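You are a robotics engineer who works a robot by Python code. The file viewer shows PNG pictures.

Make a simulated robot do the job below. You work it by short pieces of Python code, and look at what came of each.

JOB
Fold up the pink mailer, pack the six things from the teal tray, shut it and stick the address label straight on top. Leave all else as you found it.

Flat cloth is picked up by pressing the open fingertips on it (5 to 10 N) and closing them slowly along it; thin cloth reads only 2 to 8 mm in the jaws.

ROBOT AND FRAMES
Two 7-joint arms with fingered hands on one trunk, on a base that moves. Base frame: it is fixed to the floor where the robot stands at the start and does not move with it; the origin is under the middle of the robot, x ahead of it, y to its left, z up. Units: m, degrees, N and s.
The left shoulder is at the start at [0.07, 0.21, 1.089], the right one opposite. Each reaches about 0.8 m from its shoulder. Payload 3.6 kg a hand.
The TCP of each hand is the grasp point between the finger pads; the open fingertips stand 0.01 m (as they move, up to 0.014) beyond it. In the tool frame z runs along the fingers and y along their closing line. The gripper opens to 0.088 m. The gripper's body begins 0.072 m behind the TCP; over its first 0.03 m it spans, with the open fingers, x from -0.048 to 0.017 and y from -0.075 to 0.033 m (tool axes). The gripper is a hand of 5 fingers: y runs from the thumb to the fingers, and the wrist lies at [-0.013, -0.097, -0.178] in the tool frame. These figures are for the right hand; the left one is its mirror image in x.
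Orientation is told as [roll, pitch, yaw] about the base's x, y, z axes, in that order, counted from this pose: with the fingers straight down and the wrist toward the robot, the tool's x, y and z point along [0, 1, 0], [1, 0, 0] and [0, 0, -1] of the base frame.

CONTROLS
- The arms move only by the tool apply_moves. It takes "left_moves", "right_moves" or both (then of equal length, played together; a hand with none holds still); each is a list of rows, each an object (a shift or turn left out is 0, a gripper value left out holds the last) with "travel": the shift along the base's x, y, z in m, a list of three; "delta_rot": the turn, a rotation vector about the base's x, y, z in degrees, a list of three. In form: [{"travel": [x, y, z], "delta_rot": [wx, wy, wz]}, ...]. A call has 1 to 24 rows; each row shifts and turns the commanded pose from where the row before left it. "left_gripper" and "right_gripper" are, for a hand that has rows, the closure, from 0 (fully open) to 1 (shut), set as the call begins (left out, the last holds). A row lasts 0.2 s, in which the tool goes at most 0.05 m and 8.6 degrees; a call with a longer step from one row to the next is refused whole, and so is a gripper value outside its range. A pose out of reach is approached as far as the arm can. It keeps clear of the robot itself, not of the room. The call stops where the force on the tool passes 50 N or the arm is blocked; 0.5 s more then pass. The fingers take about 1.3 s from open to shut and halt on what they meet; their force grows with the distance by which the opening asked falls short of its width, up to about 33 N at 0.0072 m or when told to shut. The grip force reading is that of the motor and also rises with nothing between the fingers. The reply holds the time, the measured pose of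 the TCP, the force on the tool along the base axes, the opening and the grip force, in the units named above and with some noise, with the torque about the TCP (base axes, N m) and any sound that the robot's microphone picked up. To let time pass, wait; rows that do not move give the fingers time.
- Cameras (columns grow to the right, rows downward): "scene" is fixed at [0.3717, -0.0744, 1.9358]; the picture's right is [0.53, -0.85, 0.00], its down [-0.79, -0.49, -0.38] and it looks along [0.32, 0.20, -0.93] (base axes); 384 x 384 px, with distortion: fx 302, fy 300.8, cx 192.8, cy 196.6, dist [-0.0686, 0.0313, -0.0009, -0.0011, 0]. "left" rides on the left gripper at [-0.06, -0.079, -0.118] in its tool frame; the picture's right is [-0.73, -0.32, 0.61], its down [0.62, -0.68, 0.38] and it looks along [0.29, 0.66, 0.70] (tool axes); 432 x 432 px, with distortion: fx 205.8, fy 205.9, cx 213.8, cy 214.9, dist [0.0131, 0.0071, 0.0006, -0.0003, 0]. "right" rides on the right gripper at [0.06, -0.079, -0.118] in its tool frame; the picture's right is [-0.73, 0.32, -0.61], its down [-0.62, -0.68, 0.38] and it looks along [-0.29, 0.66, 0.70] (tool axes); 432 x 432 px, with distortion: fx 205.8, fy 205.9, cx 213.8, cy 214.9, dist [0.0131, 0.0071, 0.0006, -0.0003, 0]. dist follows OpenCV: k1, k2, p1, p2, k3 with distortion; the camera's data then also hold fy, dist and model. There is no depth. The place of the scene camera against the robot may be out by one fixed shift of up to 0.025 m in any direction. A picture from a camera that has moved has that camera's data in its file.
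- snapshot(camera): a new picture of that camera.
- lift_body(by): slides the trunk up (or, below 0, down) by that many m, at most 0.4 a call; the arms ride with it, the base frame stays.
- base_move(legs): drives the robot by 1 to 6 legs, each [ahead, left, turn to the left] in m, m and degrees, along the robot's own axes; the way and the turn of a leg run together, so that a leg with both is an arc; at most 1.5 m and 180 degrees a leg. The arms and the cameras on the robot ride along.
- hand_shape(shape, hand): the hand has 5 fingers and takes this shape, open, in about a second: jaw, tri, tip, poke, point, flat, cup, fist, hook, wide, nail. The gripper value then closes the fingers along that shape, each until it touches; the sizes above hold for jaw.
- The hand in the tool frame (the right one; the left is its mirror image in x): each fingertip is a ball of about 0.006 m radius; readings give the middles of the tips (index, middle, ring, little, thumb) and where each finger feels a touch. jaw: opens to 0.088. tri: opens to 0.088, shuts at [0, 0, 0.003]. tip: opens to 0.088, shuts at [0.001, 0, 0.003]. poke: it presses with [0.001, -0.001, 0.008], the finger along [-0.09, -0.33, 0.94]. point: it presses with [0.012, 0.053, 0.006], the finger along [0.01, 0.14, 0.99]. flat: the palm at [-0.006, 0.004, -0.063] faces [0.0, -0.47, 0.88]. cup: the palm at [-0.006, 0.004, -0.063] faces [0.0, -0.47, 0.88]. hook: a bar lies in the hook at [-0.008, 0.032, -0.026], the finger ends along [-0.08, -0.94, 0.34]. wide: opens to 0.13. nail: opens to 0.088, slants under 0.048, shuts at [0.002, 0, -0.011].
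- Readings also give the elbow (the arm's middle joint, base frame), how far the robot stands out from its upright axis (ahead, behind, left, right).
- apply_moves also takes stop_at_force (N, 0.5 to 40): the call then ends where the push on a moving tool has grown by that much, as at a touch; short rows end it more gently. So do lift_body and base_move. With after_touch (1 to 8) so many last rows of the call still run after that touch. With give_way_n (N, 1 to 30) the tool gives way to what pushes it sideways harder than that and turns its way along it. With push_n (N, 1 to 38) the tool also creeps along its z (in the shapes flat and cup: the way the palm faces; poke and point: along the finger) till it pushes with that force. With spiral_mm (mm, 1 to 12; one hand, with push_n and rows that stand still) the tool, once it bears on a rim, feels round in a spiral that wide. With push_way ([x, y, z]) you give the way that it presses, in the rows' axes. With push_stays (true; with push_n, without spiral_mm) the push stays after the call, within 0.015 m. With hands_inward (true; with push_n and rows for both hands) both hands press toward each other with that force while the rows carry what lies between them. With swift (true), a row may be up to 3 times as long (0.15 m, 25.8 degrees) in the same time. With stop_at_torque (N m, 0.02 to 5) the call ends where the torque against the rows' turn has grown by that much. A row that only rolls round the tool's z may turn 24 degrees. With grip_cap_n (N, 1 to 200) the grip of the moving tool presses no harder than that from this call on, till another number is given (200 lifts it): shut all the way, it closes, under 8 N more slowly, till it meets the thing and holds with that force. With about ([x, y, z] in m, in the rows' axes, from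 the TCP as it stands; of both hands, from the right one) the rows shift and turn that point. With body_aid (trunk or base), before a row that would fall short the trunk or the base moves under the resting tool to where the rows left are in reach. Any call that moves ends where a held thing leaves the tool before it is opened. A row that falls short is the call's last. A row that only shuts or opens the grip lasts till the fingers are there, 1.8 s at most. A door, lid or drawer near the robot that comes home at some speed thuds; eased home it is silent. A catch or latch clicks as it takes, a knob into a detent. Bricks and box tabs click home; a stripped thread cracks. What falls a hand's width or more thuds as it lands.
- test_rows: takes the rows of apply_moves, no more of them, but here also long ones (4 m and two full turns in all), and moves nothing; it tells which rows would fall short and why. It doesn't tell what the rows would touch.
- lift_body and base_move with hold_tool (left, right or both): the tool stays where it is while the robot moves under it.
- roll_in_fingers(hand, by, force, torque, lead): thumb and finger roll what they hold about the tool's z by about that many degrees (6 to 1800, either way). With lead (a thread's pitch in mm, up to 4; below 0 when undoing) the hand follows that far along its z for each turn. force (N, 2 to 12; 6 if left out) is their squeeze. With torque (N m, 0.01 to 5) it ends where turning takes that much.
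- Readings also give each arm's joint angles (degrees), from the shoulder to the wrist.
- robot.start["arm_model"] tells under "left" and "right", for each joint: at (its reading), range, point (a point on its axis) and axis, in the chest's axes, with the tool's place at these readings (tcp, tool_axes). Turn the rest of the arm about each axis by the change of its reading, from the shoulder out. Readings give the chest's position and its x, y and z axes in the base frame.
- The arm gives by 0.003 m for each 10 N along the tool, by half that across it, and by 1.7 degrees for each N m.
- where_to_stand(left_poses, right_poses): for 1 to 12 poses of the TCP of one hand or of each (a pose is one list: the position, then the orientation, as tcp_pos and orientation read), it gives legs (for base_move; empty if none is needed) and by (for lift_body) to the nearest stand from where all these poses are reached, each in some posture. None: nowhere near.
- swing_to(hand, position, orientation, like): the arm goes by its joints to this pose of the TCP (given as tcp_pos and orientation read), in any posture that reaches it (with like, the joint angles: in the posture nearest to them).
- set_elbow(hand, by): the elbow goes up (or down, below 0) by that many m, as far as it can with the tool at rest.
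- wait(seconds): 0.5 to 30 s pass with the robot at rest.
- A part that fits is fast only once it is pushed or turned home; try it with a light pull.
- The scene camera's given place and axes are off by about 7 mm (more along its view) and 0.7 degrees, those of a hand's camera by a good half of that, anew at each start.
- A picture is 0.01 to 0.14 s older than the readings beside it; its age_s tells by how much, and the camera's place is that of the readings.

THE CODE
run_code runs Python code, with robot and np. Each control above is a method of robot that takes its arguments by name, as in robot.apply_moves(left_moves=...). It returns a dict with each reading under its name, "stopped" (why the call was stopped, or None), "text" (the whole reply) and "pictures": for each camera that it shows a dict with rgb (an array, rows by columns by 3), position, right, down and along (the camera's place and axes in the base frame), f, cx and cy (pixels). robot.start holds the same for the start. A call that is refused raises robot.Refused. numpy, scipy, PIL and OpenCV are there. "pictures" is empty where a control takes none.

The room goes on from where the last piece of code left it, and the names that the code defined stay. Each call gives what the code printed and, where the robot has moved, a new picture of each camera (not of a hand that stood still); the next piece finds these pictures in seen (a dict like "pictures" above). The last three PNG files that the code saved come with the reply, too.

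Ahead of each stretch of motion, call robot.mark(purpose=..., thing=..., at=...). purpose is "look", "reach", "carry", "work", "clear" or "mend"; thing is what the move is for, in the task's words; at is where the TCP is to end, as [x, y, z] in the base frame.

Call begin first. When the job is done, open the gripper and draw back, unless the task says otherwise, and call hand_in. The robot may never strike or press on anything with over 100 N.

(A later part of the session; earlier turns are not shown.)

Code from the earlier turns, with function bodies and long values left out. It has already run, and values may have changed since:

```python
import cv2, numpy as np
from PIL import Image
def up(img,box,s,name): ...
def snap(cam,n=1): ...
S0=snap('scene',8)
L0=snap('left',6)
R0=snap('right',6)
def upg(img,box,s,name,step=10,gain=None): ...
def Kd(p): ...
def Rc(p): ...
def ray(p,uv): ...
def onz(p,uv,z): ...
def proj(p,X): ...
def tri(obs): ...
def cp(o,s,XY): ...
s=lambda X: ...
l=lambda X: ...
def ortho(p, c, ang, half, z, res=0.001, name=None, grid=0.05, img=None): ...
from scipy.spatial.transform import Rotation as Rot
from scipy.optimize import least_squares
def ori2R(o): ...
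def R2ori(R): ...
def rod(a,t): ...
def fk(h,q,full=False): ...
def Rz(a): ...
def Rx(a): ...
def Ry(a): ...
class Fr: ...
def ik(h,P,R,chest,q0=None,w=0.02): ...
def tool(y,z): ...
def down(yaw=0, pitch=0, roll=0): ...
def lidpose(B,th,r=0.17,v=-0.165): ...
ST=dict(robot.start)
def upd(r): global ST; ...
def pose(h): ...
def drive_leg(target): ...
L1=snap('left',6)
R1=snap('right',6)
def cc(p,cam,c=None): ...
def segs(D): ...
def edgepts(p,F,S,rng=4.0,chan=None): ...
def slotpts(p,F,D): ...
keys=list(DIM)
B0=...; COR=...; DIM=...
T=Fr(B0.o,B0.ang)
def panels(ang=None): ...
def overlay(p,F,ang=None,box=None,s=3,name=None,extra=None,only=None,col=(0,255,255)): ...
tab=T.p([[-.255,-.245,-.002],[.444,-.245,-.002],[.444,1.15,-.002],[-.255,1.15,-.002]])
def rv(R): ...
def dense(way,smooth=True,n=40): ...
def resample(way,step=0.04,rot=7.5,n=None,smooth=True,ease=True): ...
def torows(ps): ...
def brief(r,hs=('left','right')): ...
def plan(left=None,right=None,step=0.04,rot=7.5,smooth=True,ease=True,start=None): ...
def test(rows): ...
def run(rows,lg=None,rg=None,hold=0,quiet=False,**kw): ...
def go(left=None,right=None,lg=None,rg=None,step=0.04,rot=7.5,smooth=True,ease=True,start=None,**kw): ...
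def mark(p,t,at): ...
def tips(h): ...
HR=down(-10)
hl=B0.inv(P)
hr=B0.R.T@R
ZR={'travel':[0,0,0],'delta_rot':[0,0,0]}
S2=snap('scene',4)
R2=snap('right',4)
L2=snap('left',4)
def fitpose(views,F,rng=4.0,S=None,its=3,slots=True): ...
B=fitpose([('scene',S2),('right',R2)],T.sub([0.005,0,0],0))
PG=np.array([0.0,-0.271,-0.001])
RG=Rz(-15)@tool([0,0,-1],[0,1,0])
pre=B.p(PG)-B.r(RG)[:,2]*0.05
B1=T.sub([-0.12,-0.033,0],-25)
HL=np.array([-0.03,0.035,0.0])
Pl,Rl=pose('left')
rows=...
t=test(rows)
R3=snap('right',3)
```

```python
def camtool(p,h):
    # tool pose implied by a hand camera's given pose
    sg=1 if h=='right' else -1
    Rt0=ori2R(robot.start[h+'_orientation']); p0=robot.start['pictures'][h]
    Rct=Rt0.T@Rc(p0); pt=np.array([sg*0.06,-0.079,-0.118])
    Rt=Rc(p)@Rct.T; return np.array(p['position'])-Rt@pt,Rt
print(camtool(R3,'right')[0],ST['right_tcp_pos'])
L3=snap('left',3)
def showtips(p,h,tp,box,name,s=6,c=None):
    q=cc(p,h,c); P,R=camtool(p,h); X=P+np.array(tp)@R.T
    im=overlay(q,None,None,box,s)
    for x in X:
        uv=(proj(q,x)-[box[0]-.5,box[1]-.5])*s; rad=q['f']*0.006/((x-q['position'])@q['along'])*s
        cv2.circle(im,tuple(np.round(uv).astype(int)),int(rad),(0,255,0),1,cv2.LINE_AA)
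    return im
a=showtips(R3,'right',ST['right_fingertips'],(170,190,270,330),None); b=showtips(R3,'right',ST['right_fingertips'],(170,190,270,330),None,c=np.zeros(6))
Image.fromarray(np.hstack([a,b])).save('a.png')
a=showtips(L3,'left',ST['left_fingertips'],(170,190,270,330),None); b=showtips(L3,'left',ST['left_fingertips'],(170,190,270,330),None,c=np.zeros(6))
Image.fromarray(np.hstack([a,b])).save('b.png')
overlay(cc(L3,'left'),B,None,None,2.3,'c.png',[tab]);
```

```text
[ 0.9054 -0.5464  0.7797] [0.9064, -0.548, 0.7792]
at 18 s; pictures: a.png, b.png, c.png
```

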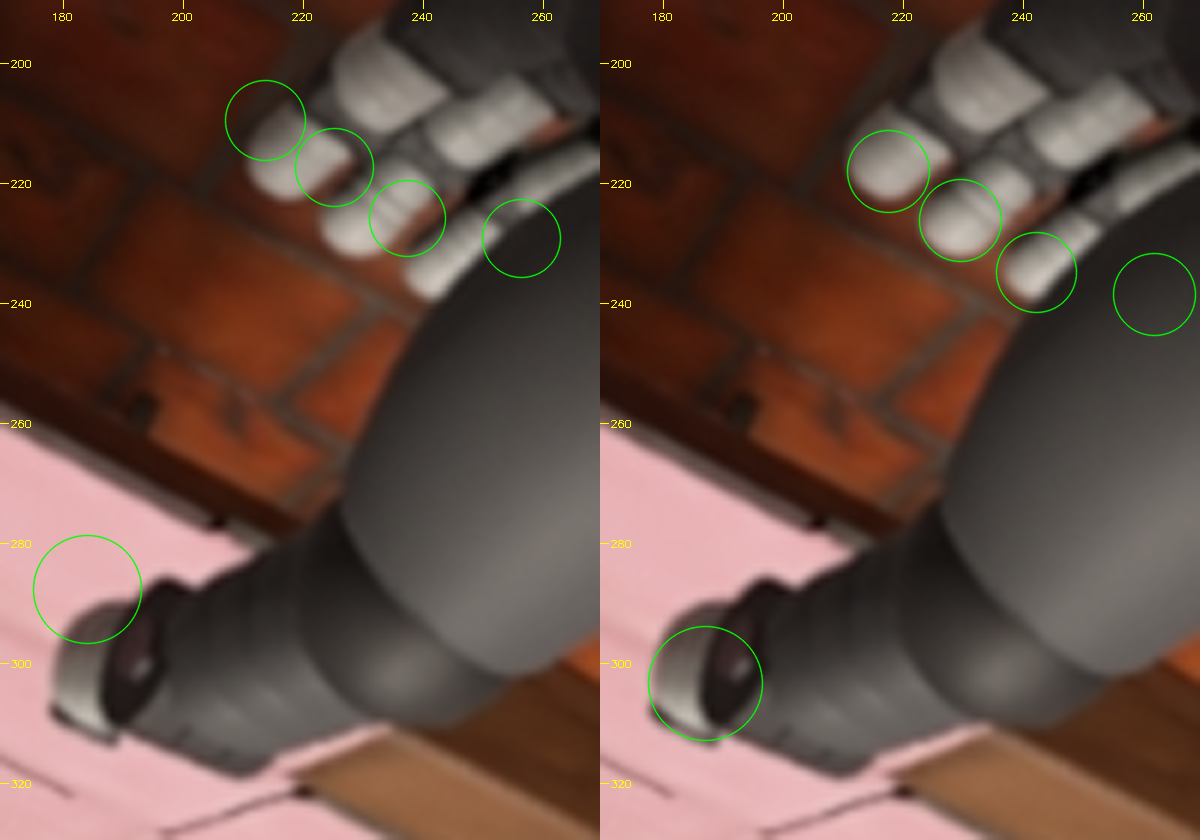

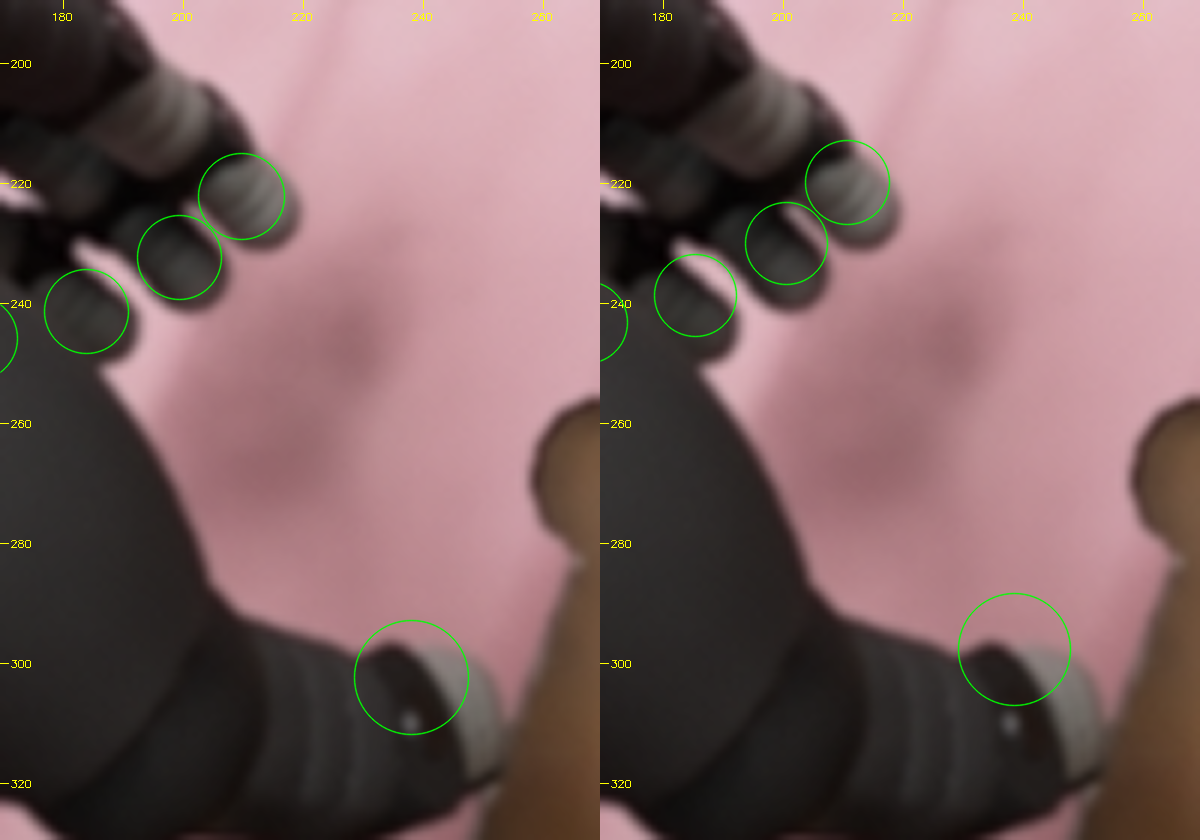

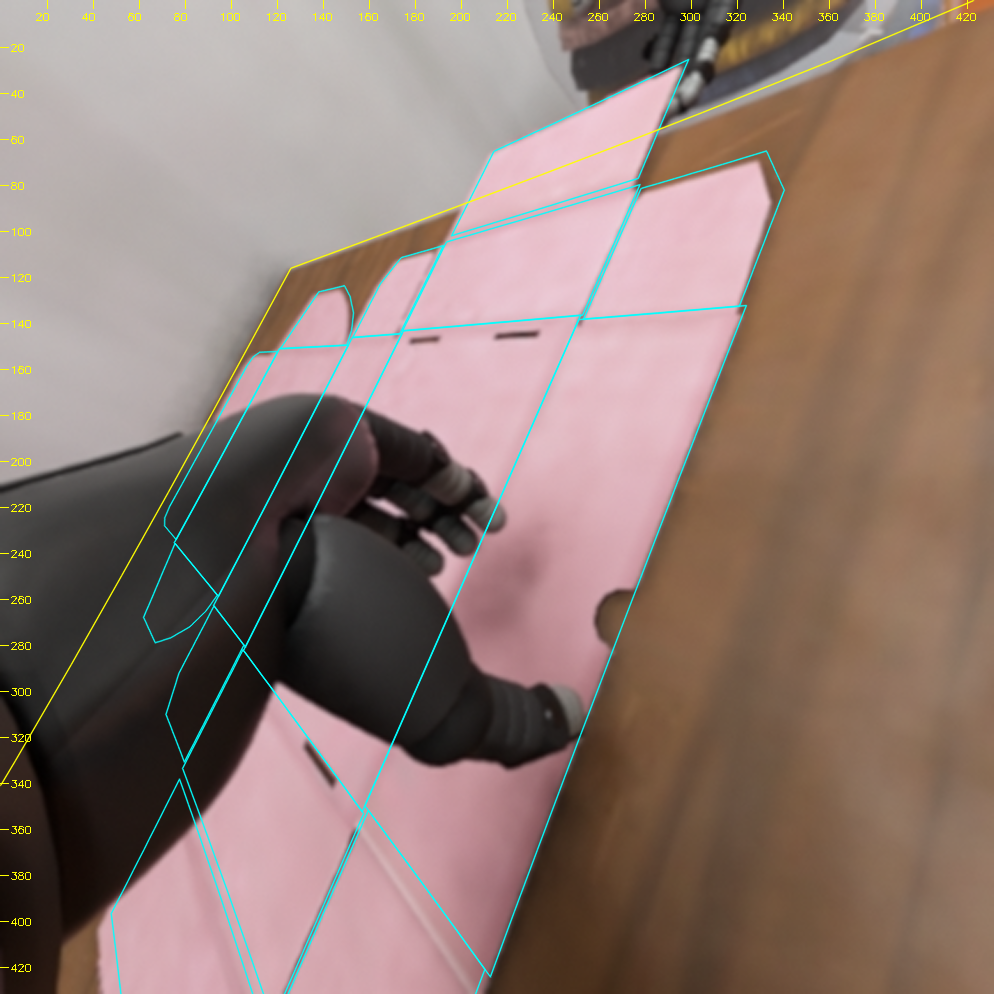

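```python
TIPOBS=[('right',R3,np.array(ST['right_fingertips'])[[0,1,2,4]],np.array([(217.2,216.8),(229.3,226.3),(242,234),(188,300)])),
        ('left',L3,np.array(ST['left_fingertips'])[[0,1,2,4]],np.array([(213,224.5),(201.5,235),(186.5,243.5),(244,307)]))]
COR['right']=np.zeros(6)
VW=[('scene',S0,0),('left',L0,0),('right',R0,0),('left',L1,0),('right',R1,0),('scene',S2,1),('right',R2,1),('right',R3,1),('left',L3,1)]
FB=[B0,B]; PV=np.zeros((len(VW),6)); nk=len(keys)
for it in range(3):
    obs=[(edgepts(cc(cc(p,cam),cam,PV[i]),FB[b],segs(DIM),5),slotpts(cc(cc(p,cam),cam,PV[i]),FB[b],DIM)) for i,(cam,p,b) in enumerate(VW)]
    def unpack(x):
        return [Fr([x[0],x[1],x[6]],x[2]),Fr([x[3],x[4],x[6]],x[5])],dict(zip(keys,x[7:7+nk])),{c:x[7+nk+6*i:13+nk+6*i] for i,c in enumerate(('scene','left','right'))},x[25+nk:].reshape(-1,6)
    D_=dict(DIM)
    def res(x):
        FF,D,C,V=unpack(x); S=segs(D); r=[]
        for i,((cam,p,b),(E,SL)) in enumerate(zip(VW,obs)):
            q=cc(cc(p,cam,C[cam]),cam,V[i]); F=FF[b]
            for k in set(e[0] for e in E):
                p0,p1,n=S[k]; ab=proj(q,F.p([[*p0,0],[*(p0+p1)/2,0],[*p1,0]])); t=ab[2]-ab[0]; t/=np.linalg.norm(t)
                r+=[np.cross(t,e[1]-ab.mean(0))/0.8 for e in E if e[0]==k]
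            for (su,sv),uv in SL: r+=list((proj(q,F.p([su*D['su'],sv*D['sv'],0]))-uv)/0.4)
            k_=0.02 if cam=='scene' else 1
            r+=list(V[i][:3]/(.003*k_))+list(V[i][3:]/(.0015*k_))
        for h,p,tp,uv in TIPOBS:
            P,R=camtool(p,h); r+=list(((proj(cc(p,h,C[h]),P+tp@R.T)-uv)/0.8).ravel())
        for c,(sr,st) in dict(scene=(.009,.012),left=(.005,.003),right=(.005,.003)).items(): r+=list(C[c][:3]/sr)+list(C[c][3:]/st)
        r+=[(D[k]-D_[k])/.01 for k in keys]; r.append((x[6]-0.7838)/0.0004)
        return np.array(r)
    x0=np.r_[FB[0].o[:2],FB[0].ang,FB[1].o[:2],FB[1].ang,FB[0].o[2],[DIM[k] for k in keys],COR['scene'],COR['left'],COR['right'],PV.ravel()]
    xs=np.full(len(x0),.001); xs[[2,5]]=.1
    sol=least_squares(res,x0,loss='soft_l1',x_scale=xs,max_nfev=8)
    FB,DIM,COR,PV=unpack(sol.x); print(it,[(T.inv(f.o),round(f.ang,2)) for f in FB],np.median(np.abs(sol.fun)),[(len(o[0]),len(o[1])) for o in obs])
print({k:round(float(v)*1000,1) for k,v in DIM.items()}); print(COR); print(PV*1000)
B=FB[1]
overlay(cc(R3,'right'),B,None,None,2,'a.png',[tab]);overlay(cc(L3,'left'),B,None,None,2,'b.png',[tab]);
```

```text
0 [(array([ 0.0061,  0.0042, -0.0003]), np.float64(16.24)), (array([ 0.0136,  0.0026, -0.0003]), np.float64(15.86))] 0.10048908863672608 [(117, 4), (70, 2), (90, 2), (92, 3), (75, 2), (115, 4), (74, 2), (69, 4), (54, 3)]
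1 [(array([ 0.0057,  0.0043, -0.0003]), np.float64(16.2)), (array([ 0.0131,  0.0027, -0.0003]), np.float64(15.8))] 0.07446437560027587 [(117, 4), (70, 2), (93, 2), (92, 3), (74, 2), (115, 4), (74, 2), (73, 4), (54, 3)]
2 [(array([ 0.0057,  0.0043, -0.0003]), np.float64(16.21)), (array([ 0.0131,  0.0027, -0.0003]), np.float64(15.8))] 0.06133127839277108 [(117, 4), (70, 2), (93, 2), (92, 3), (74, 2), (115, 4), (74, 2), (73, 4), (55, 3)]
{'a': 80.5, 'b': 124.0, 'inn': 287.3, 'inh': 77.7, 'ear': 200.5, 'eu': 157.0, 'fw': 159.8, 'lid': 316.0, 'tuck': 394.0, 'tw': 110.8, 'dust': 183.9, 'd0': 290.0, 'd1': 315.1, 'sv': 119.7, 'su': 43.6}
{'scene': array([ 0.0005, -0.0094, -0.0092,  0.0026,  0.0018,  0.0088]), 'left': array([ 0.0014,  0.0011,  0.0007, -0.0022, -0.0028,  0.0083]), 'right': array([-0.0027,  0.0035,  0.003 , -0.0005,  0.0002, -0.0034])}
[[-0.0012  0.0009  0.      0.0002  0.0002  0.    ]
 [-0.0675 -0.2365 -0.9788 -0.0079  0.5787  0.141 ]
 [-0.8696 -0.3305  0.0769 -0.0277  0.1547 -0.3357]
 [-0.44   -1.267   0.0171 -0.5788  0.2773  1.4697]
 [-0.6126  1.3017  0.5686  0.7247  0.2728  0.1801]
 [ 0.0013 -0.0012 -0.0003 -0.0002 -0.0002  0.    ]
 [ 0.1684 -0.0177  0.6783  0.0887  0.2654 -0.0407]
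 [-0.906   1.1543 -0.0408  0.0963  0.9745 -0.4154]
 [-0.0448  1.672   0.3656  0.3903 -0.3891  0.669 ]]
at 18 s; pictures: a.png, b.png
```

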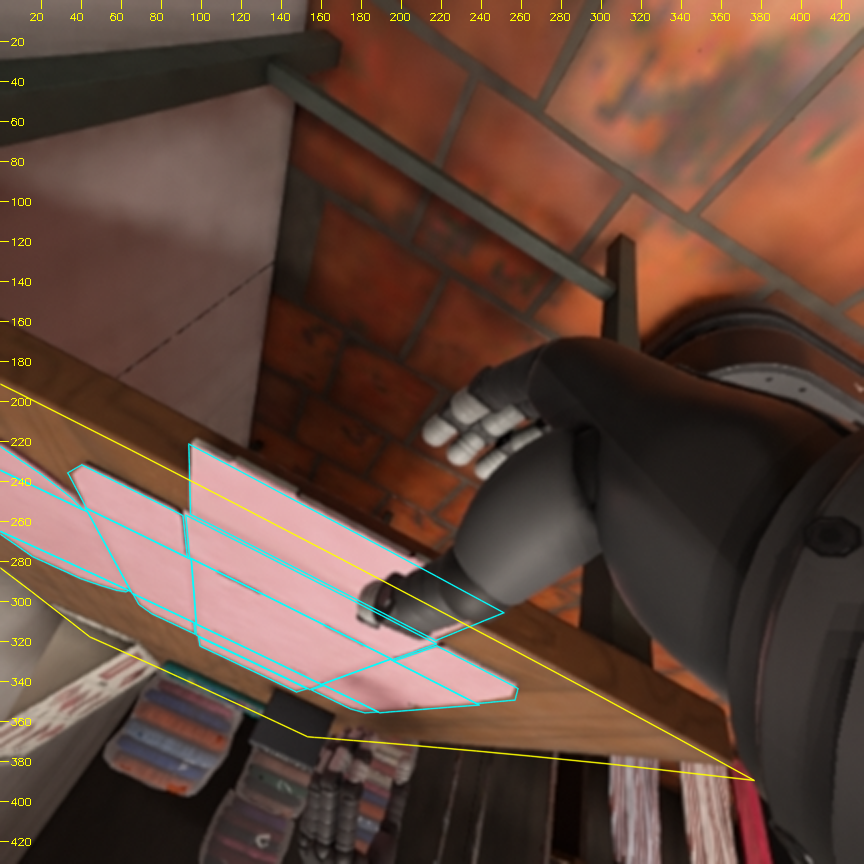

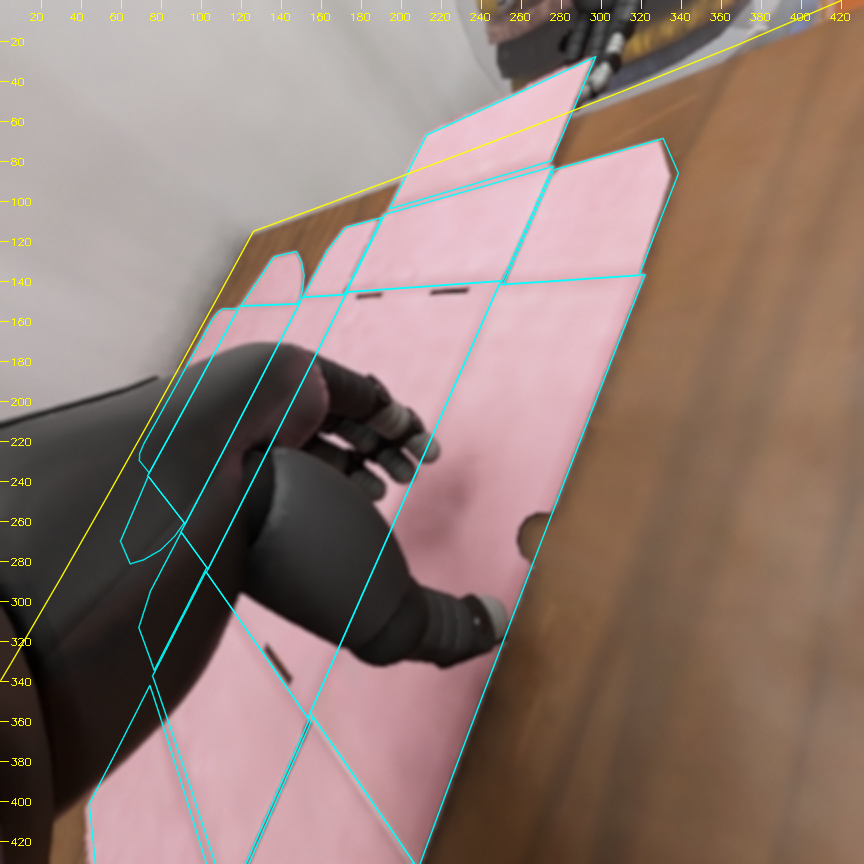

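```python
T=Fr(FB[0].o,FB[0].ang); ZT=T.o[2]
print('far right',T.inv(onz(cc(R1,'right'),(212.5,140),ZT-.002)),T.inv(onz(cc(L1,'left'),(310,66.5),ZT-.002)),'near right',T.inv(onz(cc(R1,'right'),(19,401),ZT-.002)),T.inv(onz(cc(S0,'scene'),(343,321),ZT-.002)))
tab=T.p([[-.255,-.245,-.002],[.444,-.245,-.002],[.444,1.15,-.002],[-.255,1.15,-.002]])
def pose(h):
    ps=[camtool(robot.snapshot(camera=h)['pictures'][h],h) for i in range(3)]
    return np.mean([p[0] for p in ps],0),Rot.from_matrix([p[1] for p in ps]).mean().as_matrix()
print(pose('right')[0],pre,R2ori(pose('left')[1]),ST['left_orientation'])
PG=np.array([0.0,-0.270,-0.001])
mark('reach','pink mailer (overhanging right flap)',B.p(PG))
r=go(right=[(B.p(PG),B.r(RG))],step=0.02,rg=0.5)
r=run({'right':[ZR]},rg=1.0,grip_cap_n=15)
print(B.inv(tips('right')))
```

```text
far right [ 0.4441 -0.2462 -0.002 ] [ 0.4389 -0.2447 -0.002 ] near right [-0.2546 -0.2433 -0.002 ] [-0.2532 -0.2409 -0.002 ]
[ 0.9054 -0.5464  0.7797] [ 0.9013 -0.5467  0.7831] [  0.1967   0.3163 -19.3153] [0.2, 0.4, -19.4]
t 20.0 stopped: None
  right [0.9027, -0.4911, 0.7864] [-32.5, 89.7, -121.7] F [0.2, 0.5, 0.3] M [-0.01, 0.02, -0.02] open 0.0436 grip 0.0 q [53.8, 41.1, -76.2, 48.5, 137.2, -57.6, 80.6]
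  | right joints allow a turn about the tool's z of: [20.0, -110.0]
t 22.4 stopped: None
  right [0.9024, -0.4897, 0.7859] [-7.6, 89.8, -96.6] F [0.0, 0.4, 0.5] M [-0.02, -0.11, -0.01] open 0.0001 grip 15.0 q [53.8, 41.3, -76.2, 48.9, 137.1, -57.4, 80.7]
  | left_mean force: [-0.05, -0.03, 0.12]
  | right_mean force: [-0.04, -0.06, -0.06]
  | right_touch: [[0.0017, -0.0033, 0.0032], [-0.0087, -0.0024, 0.0027], [-0.0237, -0.0029, 0.0015], [-0.0367, -0.0025, -0.0097], [-0.0011, -0.0058, 0.0024]]
  | right joints allow a turn about the tool's z of: [20.0, -110.0]
[[ 0.001  -0.2669  0.0013]
 [-0.0111 -0.2661 -0.0011]
 [-0.0244 -0.2628  0.0005]
 [-0.0408 -0.2698  0.001 ]
 [-0.0026 -0.2674  0.0108]]
at 22 s; pictures: scene, right
```

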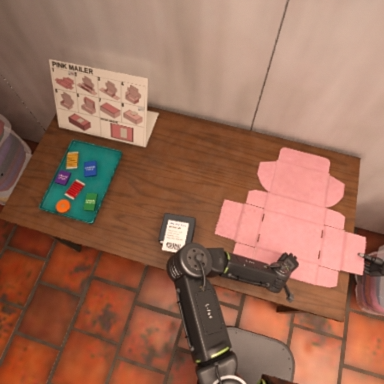

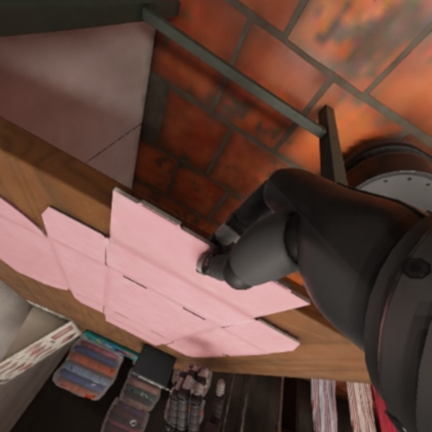

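```python
CMD={'right':(np.array([0.9013,-0.5467,0.7831])+B.p(PG)-np.array([0.9054,-0.5464,0.7797]),pose('right')[1]),'left':pose('left')}
print(CMD['right'][0])
def plan(left=None,right=None,step=0.04,rot=7.5,smooth=True,ease=True,start=None):
    W={h:[(start or {}).get(h) or CMD[h]]+list(w) for h,w in (('left',left),('right',right)) if w is not None}
    N=max(len(resample(w,step,rot,None,smooth,ease))-1 for w in W.values())
    return {h:torows(resample(w,step,rot,N,smooth,ease)) for h,w in W.items()}
def run(rows,lg=None,rg=None,hold=0,quiet=False,**kw):
    rows={h:rs+[ZR]*hold for h,rs in rows.items()}
    N=len(list(rows.values())[0]); k=int(np.ceil(N/24)); m=int(np.ceil(N/k))
    for i in range(0,N,m):
        a={h+'_moves':rs[i:i+m] for h,rs in rows.items()}
        if lg is not None: a['left_gripper']=lg
        if rg is not None: a['right_gripper']=rg
        r=upd(robot.apply_moves(**a,**kw))
        for h,rs in rows.items():
            if r['stopped'] or 'push_n' in kw or 'give_way_n' in kw: CMD[h]=pose(h)
            else:
                P,R=CMD[h]
                for x in rs[i:i+m]: P=P+x['travel']; R=Rot.from_rotvec(x['delta_rot'],degrees=True).as_matrix()@R
                CMD[h]=(P,R)
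        if r['stopped']: break
    if not quiet or r['stopped']:
        brief(r,tuple(rows))
        for h in rows:
            P,R=pose(h); print('  err',h,((P-CMD[h][0])*1000).round(1),rv(R@CMD[h][1].T).round(1))
    return r
B1=T.sub([-0.12,-0.033,0],-25)
P,R=CMD['right']; g=B.inv(P); gr=B.R.T@R
rows=plan(right=[(B1.p(g),B1.r(gr))],step=0.02,rot=3)
t=test(rows); assert 'every row' in t
mark('carry','pink mailer',B1.p(g))
r=run(rows)
S4=snap('scene',4); R4=snap('right',3); L4=snap('left',3)
overlay(cc(S4,'scene'),B1,None,(150,130,384,350),4,'a.png',[tab])
overlay(cc(L4,'left'),B1,None,None,2,'b.png',[tab]);
```

```text
[ 0.9006 -0.4895  0.7862]
TEST 13 rows: every row is in reach
right fingertips at the last pose, as now bent (base frame): [[0.675, -0.558, 0.786], [0.665, -0.556, 0.784], [0.652, -0.55, 0.785], [0.634, -0.554, 0.786], [0.672, -0.558, 0.796]]
t 25.8 stopped: None
  right [0.6737, -0.5597, 0.7869] [-136.6, 89.8, 109.4] F [-0.5, 0.2, -0.5] M [-0.01, -0.09, -0.02] open 0.0001 grip 15.8 q [-9.8, 78.5, -45.5, 120.2, 146.6, 0.4, 77.6]
  | right_touch: [[0.0019, -0.0024, 0.0033], [-0.0096, -0.0028, 0.0015], [-0.0229, -0.004, 0.0002], [-0.0366, -0.0043, -0.0096], [0.0008, -0.0059, 0.0023]]
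  | right joints allow a turn about the tool's z of: [100.0, -160.0]
  err right [2.6 1.  0.8] [ 0.2  0.  -0.3]
at 26 s; pictures: scene, right, a.png, b.png
```

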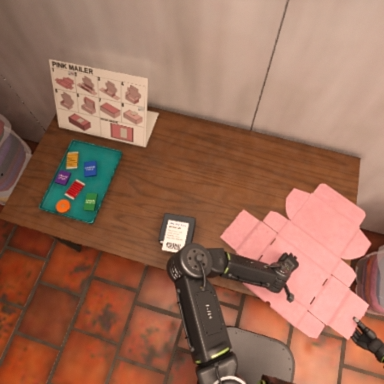

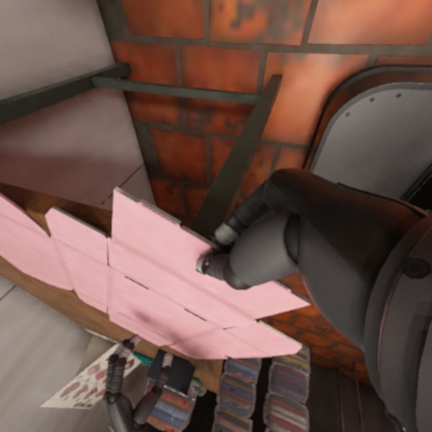

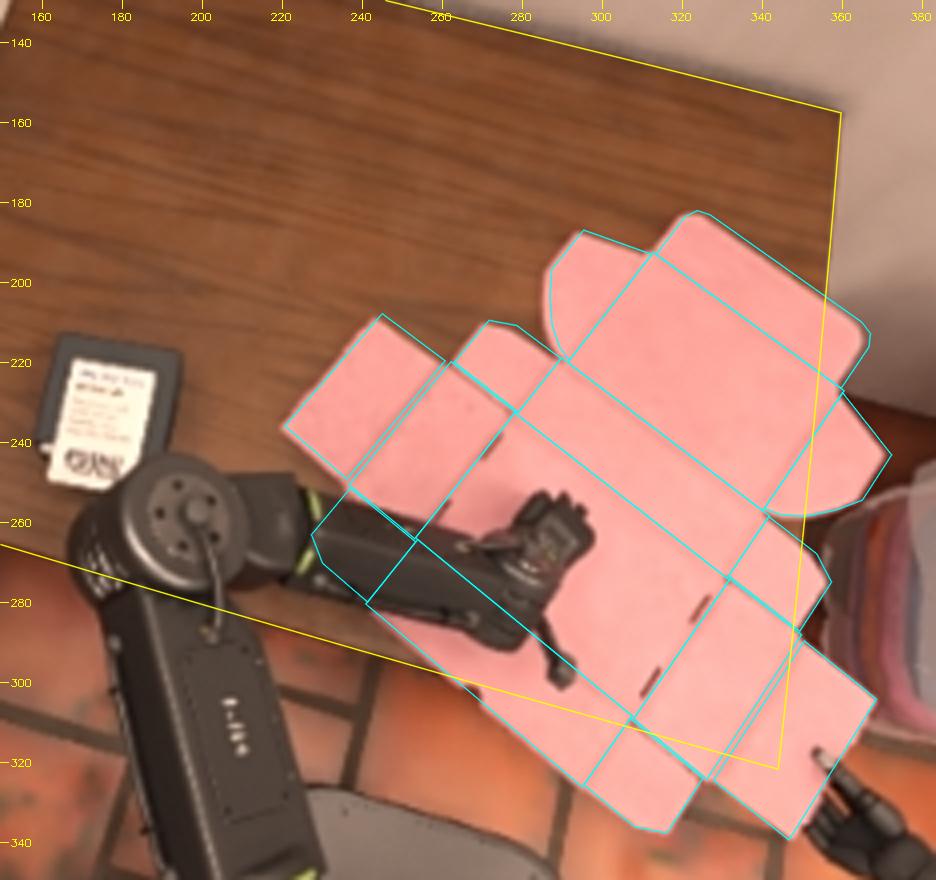

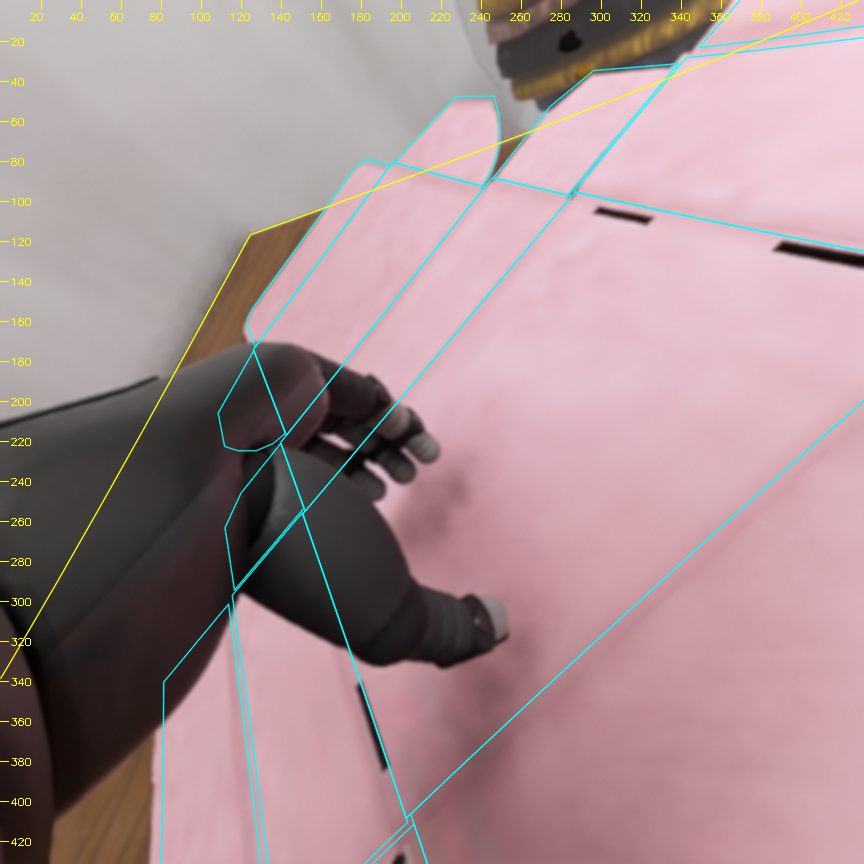

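```python
B=fitpose([('scene',S4),('left',L4)],B1)
RL=tool([0,0,-1],[0,1,0]); RLID=0.166; VL=-0.164
def lidpose(B,th,dl=0.0,r=RLID,v=VL):
    # back wall at th, lid bent by dl against it; pinch point r from the back hinge when straight
    Rb=Ry(-th); Rl_=Ry(-th-dl)
    X=np.array([0.0808,v,-0.001])+Rb@np.array([0.0775,0,0])+Rl_@np.array([r-0.0775,0,-0.0035])
    return B.p(X),B.r(Rl_@RL)
P0,R0_=lidpose(B,0)
Pr,Rr=CMD['right']
rows=plan(right=[(B.p([0.0,-0.285,-0.001]),Rr),(B.p([0.09,-0.28,-0.002]),B.r(Rz(-10)@RL)),(B.p([0.2,-0.215,-0.003]),R0_),(P0,R0_)],left=[(B.p(HL+[0,0,0.03]),B.r(HR)),(B.p(HL+[0,0,0.014]),B.r(HR))],step=0.03)
rows['right']=[ZR]*2+rows['right']; rows['left']=[ZR]*2+rows['left']
t=test(rows); assert 'every row' in t
mark('reach','pink mailer (lid side flap)',P0)
r=run(rows,lg=1.0,rg=0.5,grip_cap_n=15)
print(B.inv(tips('right'))); print(B.inv(tips('left')))
```

```text
fit [-0.1227 -0.0308  0.    ] -24.22 med 0.34 [(101, 3), (28, 1)]
TEST 14 rows: every row is in reach
left fingertips at the last pose, as now bent (base frame): [[0.719, -0.271, 0.794], [0.723, -0.258, 0.793], [0.726, -0.244, 0.797], [0.732, -0.233, 0.807], [0.658, -0.246, 0.794]]
right fingertips at the last pose, as now bent (base frame): [[0.938, -0.488, 0.778], [0.927, -0.487, 0.777], [0.913, -0.486, 0.778], [0.898, -0.495, 0.778], [0.936, -0.488, 0.788]]
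t 31.0 stopped: None
  left [0.6881, -0.2569, 0.7978] [0.0, 0.2, -17.9] F [-0.4, -0.3, 0.1] M [-0.01, -0.04, -0.04] open 0.0 grip 14.8 q [84.9, 37.6, -120.3, 115.2, 29.2, -44.2, 75.2]
  right [0.936, -0.4906, 0.7793] [168.8, 90.0, 70.8] F [-0.1, -0.7, -0.2] M [0.02, -0.01, 0.01] open 0.0428 grip 0.1 q [44.8, 34.7, -49.1, 43.7, 114.5, -59.1, 89.3]
  | left joints allow a turn about the tool's z of: [30.0, -130.0]
  | right joints allow a turn about the tool's z of: [10.0, -100.0]
  err left [-1.3 -0.6 -0.2] [0.  0.2 0.2]
  err right [ 0.8 -1.   1.6] [ 0.2 -0.2  0. ]
[[ 0.2519 -0.1606 -0.03  ]
 [ 0.2388 -0.1616 -0.031 ]
 [ 0.2244 -0.1637 -0.0316]
 [ 0.2127 -0.1756 -0.033 ]
 [ 0.2476 -0.162   0.0261]]
[[-0.0314  0.0316  0.011 ]
 [-0.0275  0.0443  0.0106]
 [-0.0254  0.0562  0.0141]
 [-0.0205  0.0689  0.0239]
 [-0.0261  0.0359  0.0154]]
at 31 s; pictures: scene, right, left
```

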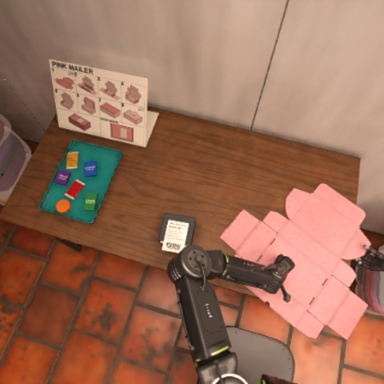

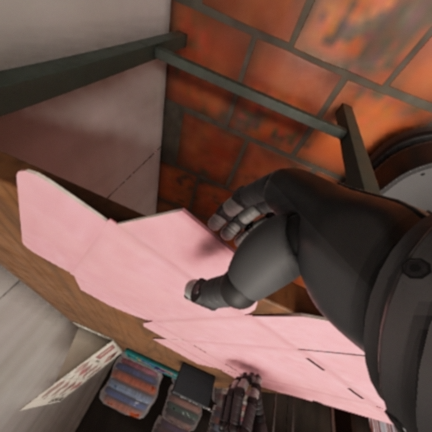

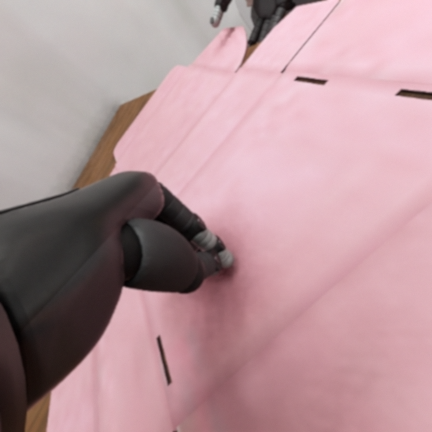

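```python
mark('work','pink mailer (hold the bottom down)',B.p(HL+[0,0,0.009]))
r=run({'left':[ZR]*4},push_n=7,push_stays=True)
S5=snap('scene',4); R5=snap('right',3); L5=snap('left',3)
B=fitpose([('scene',S5),('left',L5),('right',R5)],B)
mark('reach','pink mailer (lid side flap)',P0)
r=run({'right':[ZR]},rg=1.0,grip_cap_n=12)
print(B.inv(tips('right'))); print(B.inv(tips('left')), r['left_wrist_force'])
overlay(cc(L5,'left'),B,None,None,2,'a.png',[tab]);overlay(cc(R5,'right'),B,None,None,2,'b.png',[tab]);
```

```text
t 32.2 stopped: None
  left [0.6889, -0.2562, 0.792] [0.0, 0.1, -17.9] F [-0.2, 0.7, 10.6] M [-0.01, -0.01, 0.0] open 0.0 grip 15.0 q [83.7, 37.4, -120.1, 114.2, 28.2, -43.7, 75.3]
  | left_mean force: [0.09, 0.39, 3.07]
  | right_mean force: [-0.11, 0.09, 0.03]
  | left joints allow a turn about the tool's z of: [30.0, -130.0]
  err left [0. 0. 0.] [0. 0. 0.]
fit [-0.1238 -0.0292  0.    ] -24.55 med 0.3 [(102, 3), (22, 2), (64, 3)]
t 34.7 stopped: None
  right [0.9355, -0.4904, 0.7793] [103.2, 89.7, 5.0] F [-0.5, 0.7, 0.1] M [-0.02, -0.09, 0.04] open 0.0 grip 11.7 q [44.8, 34.6, -49.1, 43.7, 114.4, -59.0, 89.3]
  | left_mean force: [-0.17, 0.56, 7.8]
  | right_mean force: [-0.17, -0.03, 0.05]
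  | right_touch: [[0.006, -0.0012, 0.0044], [-0.0095, -0.0015, 0.0024], [-0.0227, -0.002, 0.0004], [-0.036, -0.002, -0.0099], [0.0, -0.0056, 0.002]]
  | right joints allow a turn about the tool's z of: [10.0, -100.0]
  err right [ 0.5 -1.1  1.5] [ 0.  -0.3 -0.1]
[[ 0.256  -0.1609 -0.0044]
 [ 0.24   -0.1629 -0.0065]
 [ 0.227  -0.163  -0.0058]
 [ 0.2137 -0.1749 -0.005 ]
 [ 0.2493 -0.1631  0.0051]]
[[-0.0298  0.0302  0.0064]
 [-0.0261  0.0423  0.0073]
 [-0.024   0.0549  0.0094]
 [-0.0192  0.0676  0.0192]
 [-0.0246  0.0346  0.0108]] [0.7, -0.4, 6.8]
at 35 s; pictures: scene, right, left, a.png, b.png
```

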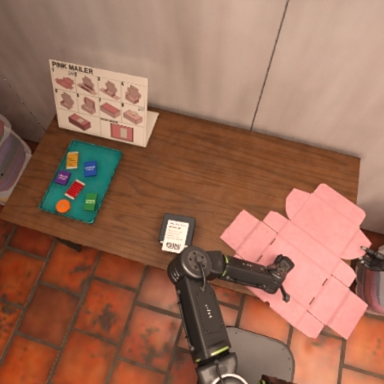

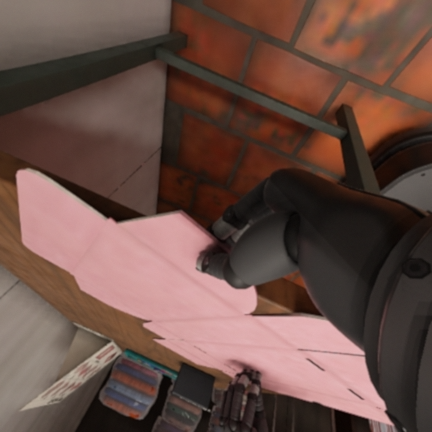

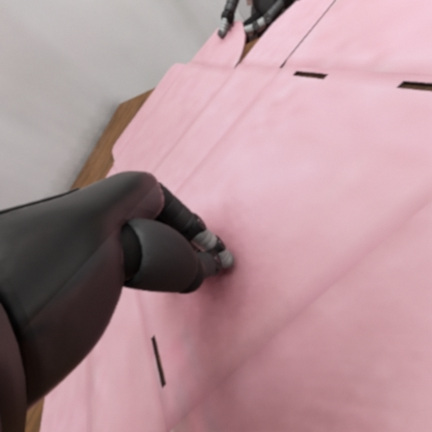

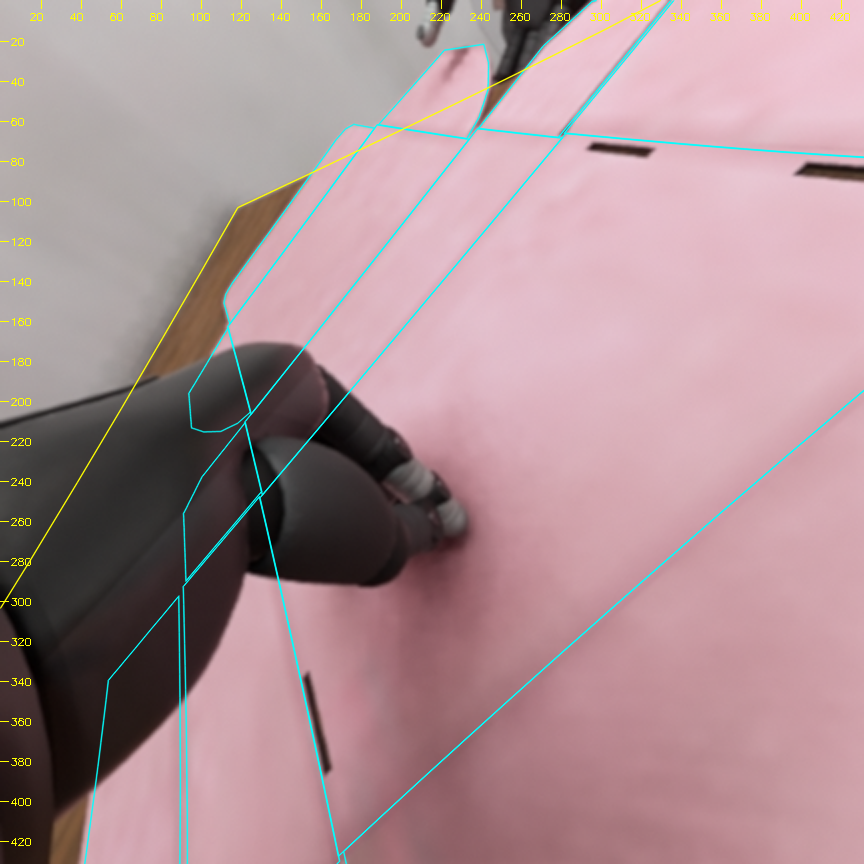

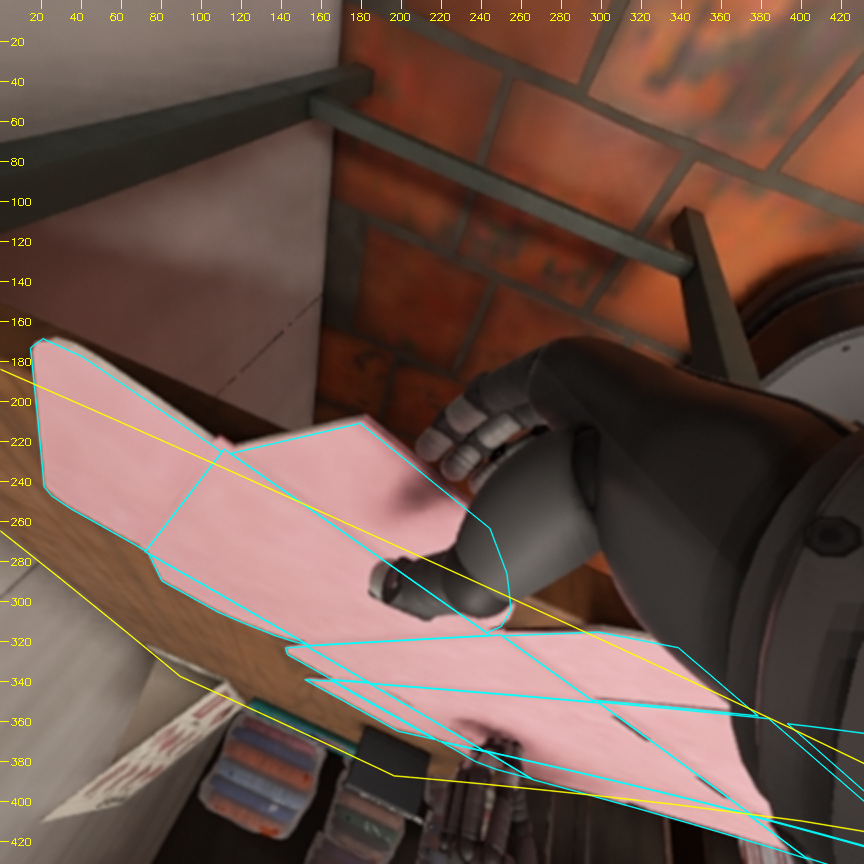

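```python
Pg,Rg=CMD['right']; gl=B.inv(Pg)-np.array([0.0808,0,-0.001]); grl=B.R.T@Rg
print(gl)
def lidpose(th,dl=0.0):
    Rb=Ry(-th); Rl_=Ry(-th-dl)
    X=np.array([0.0808,0,-0.001])+Rb@np.array([0.0775,0,0])+Rl_@(gl-[0.0775,0,0])
    return B.p(X),B.r(Rl_@grl)
test(plan(right=[lidpose(t) for t in np.arange(5,131,5)]))
rows=plan(right=[lidpose(t) for t in np.arange(5,91,5)],rot=6.5)
t=test(rows); assert 'every row' in t
mark('work','pink mailer (fold up the back wall)',lidpose(90)[0])
r=run(rows,hold=3)
print(B.R.T@np.array(r['right_mean force']), r['left_mean force'], r['right_elbow'])
S6=snap('scene',3); R6=snap('right',2); L6=snap('left',2)
A=dict(back=90)
overlay(cc(S6,'scene'),B,A,(190,160,384,354),4.5,'a.png',[tab]);overlay(cc(L6,'left'),B,A,None,2,'b.png');overlay(cc(R6,'right'),B,A,None,2,'c.png');
```

```text
[ 0.1686 -0.1635 -0.0035]
TEST 19 rows: every row is in reach
right fingertips at the last pose, as now bent (base frame): [[0.663, -0.447, 0.92], [0.673, -0.45, 0.908], [0.681, -0.452, 0.898], [0.687, -0.464, 0.888], [0.659, -0.448, 0.909]]
TEST 15 rows: every row is in reach
right fingertips at the last pose, as now bent (base frame): [[0.775, -0.464, 0.957], [0.776, -0.465, 0.941], [0.774, -0.466, 0.928], [0.773, -0.477, 0.915], [0.765, -0.463, 0.951]]
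t 38.9 stopped: None
  right [0.7712, -0.4673, 0.954] [89.7, 0.0, -8.4] F [0.4, -2.0, -1.6] M [0.01, -0.03, -0.03] open 0.0 grip 10.9 q [-10.6, 43.9, -13.1, 123.5, 13.9, -7.2, 114.4]
  | left_mean force: [-1.28, 1.09, 5.16]
  | right_mean force: [1.13, -2.05, -1.2]
  | right_touch: [[0.005, -0.0015, 0.0035], [-0.0084, -0.0018, 0.0027], [-0.0223, -0.0028, 0.0011], -, [-0.0006, -0.0046, 0.0022]]
  | right joints allow a turn about the tool's z of: [180.0, -120.0]
  err right [-0.   0.9  2.4] [ 0.  -0.2 -0. ]
[ 1.4155 -1.8643 -1.2   ] [-1.28, 1.09, 5.16] [0.4399, -0.8281, 0.9343]
at 39 s; pictures: scene, right, a.png, b.png, c.png
```

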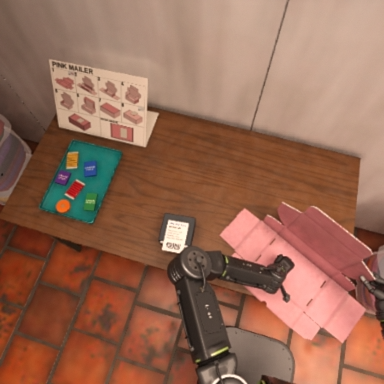

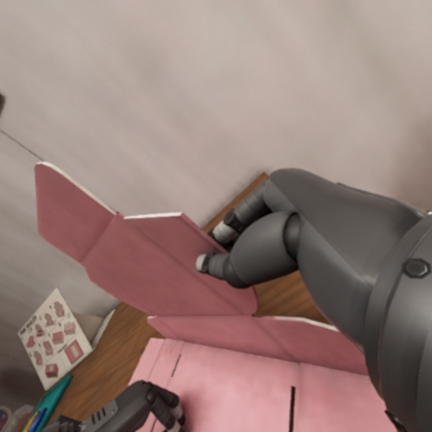

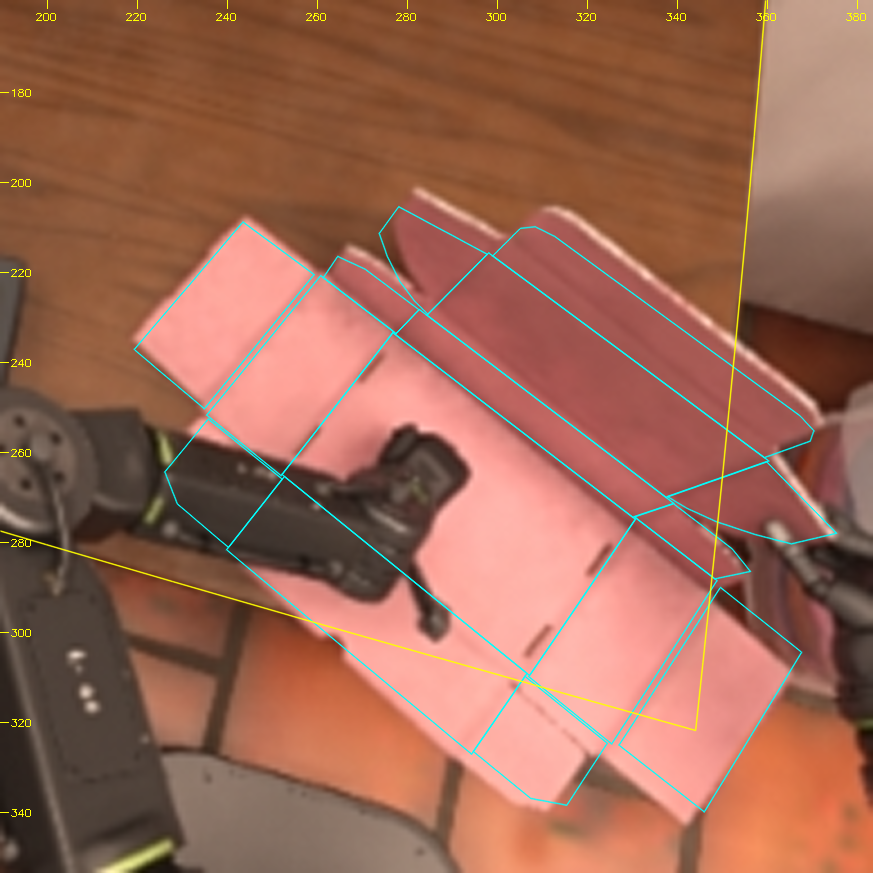

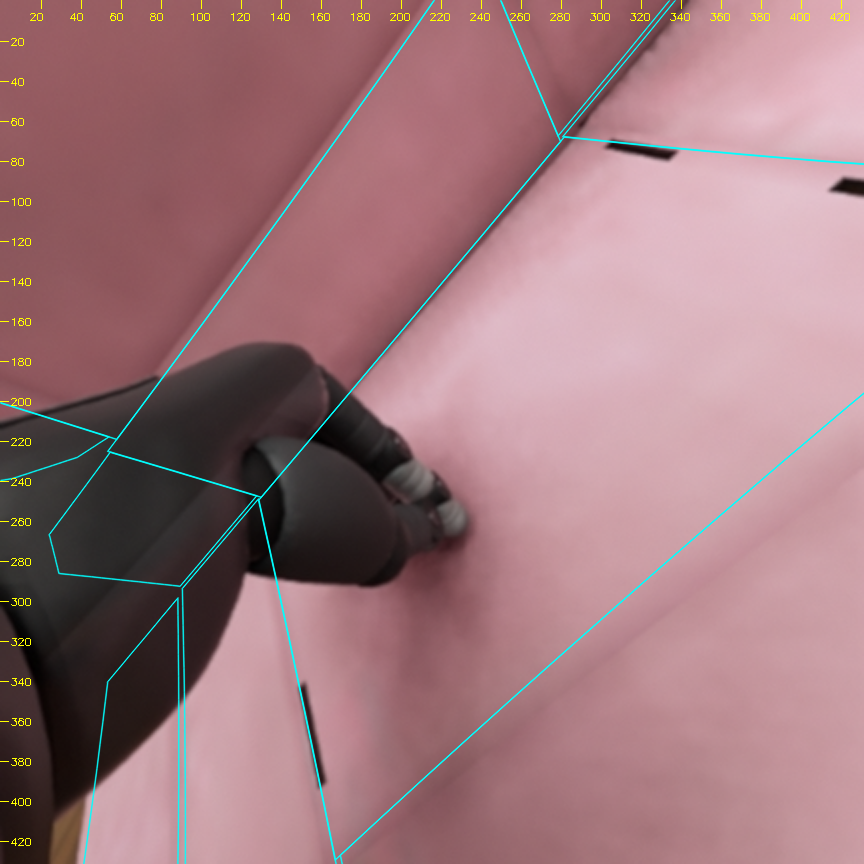

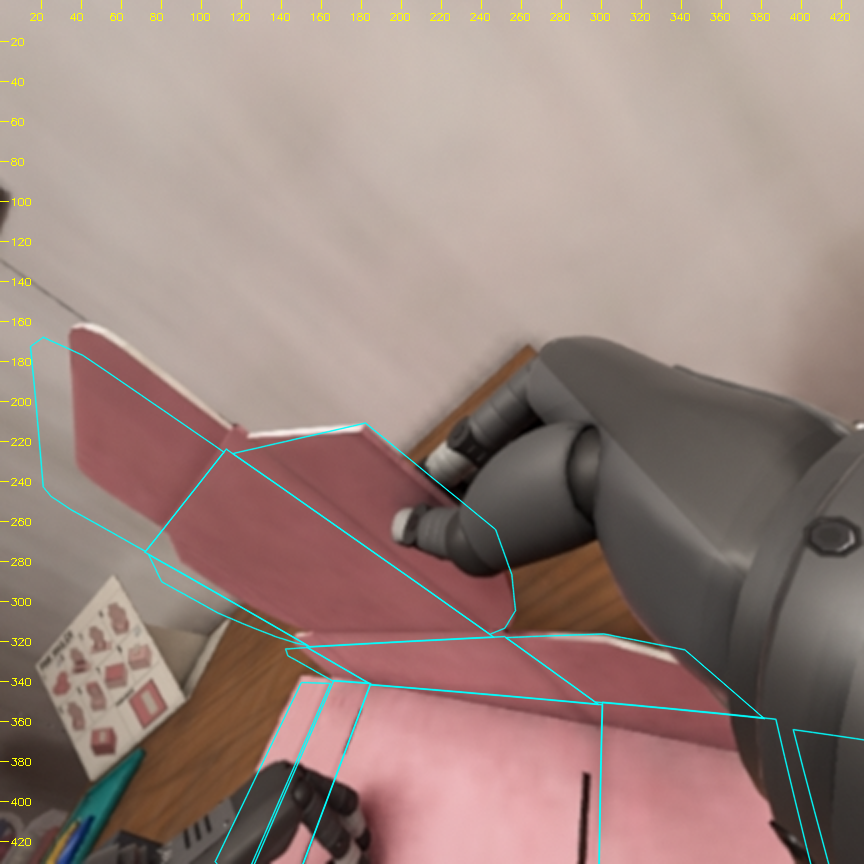

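```python
from matplotlib.path import Path as MPath
```

```text
Traceback (most recent call last):
  File "code25", line 2, in <module>
    from matplotlib.path import Path as MPath
ModuleNotFoundError: No module named 'matplotlib'
at 39 s; pictures: none, as the robot has not moved
```

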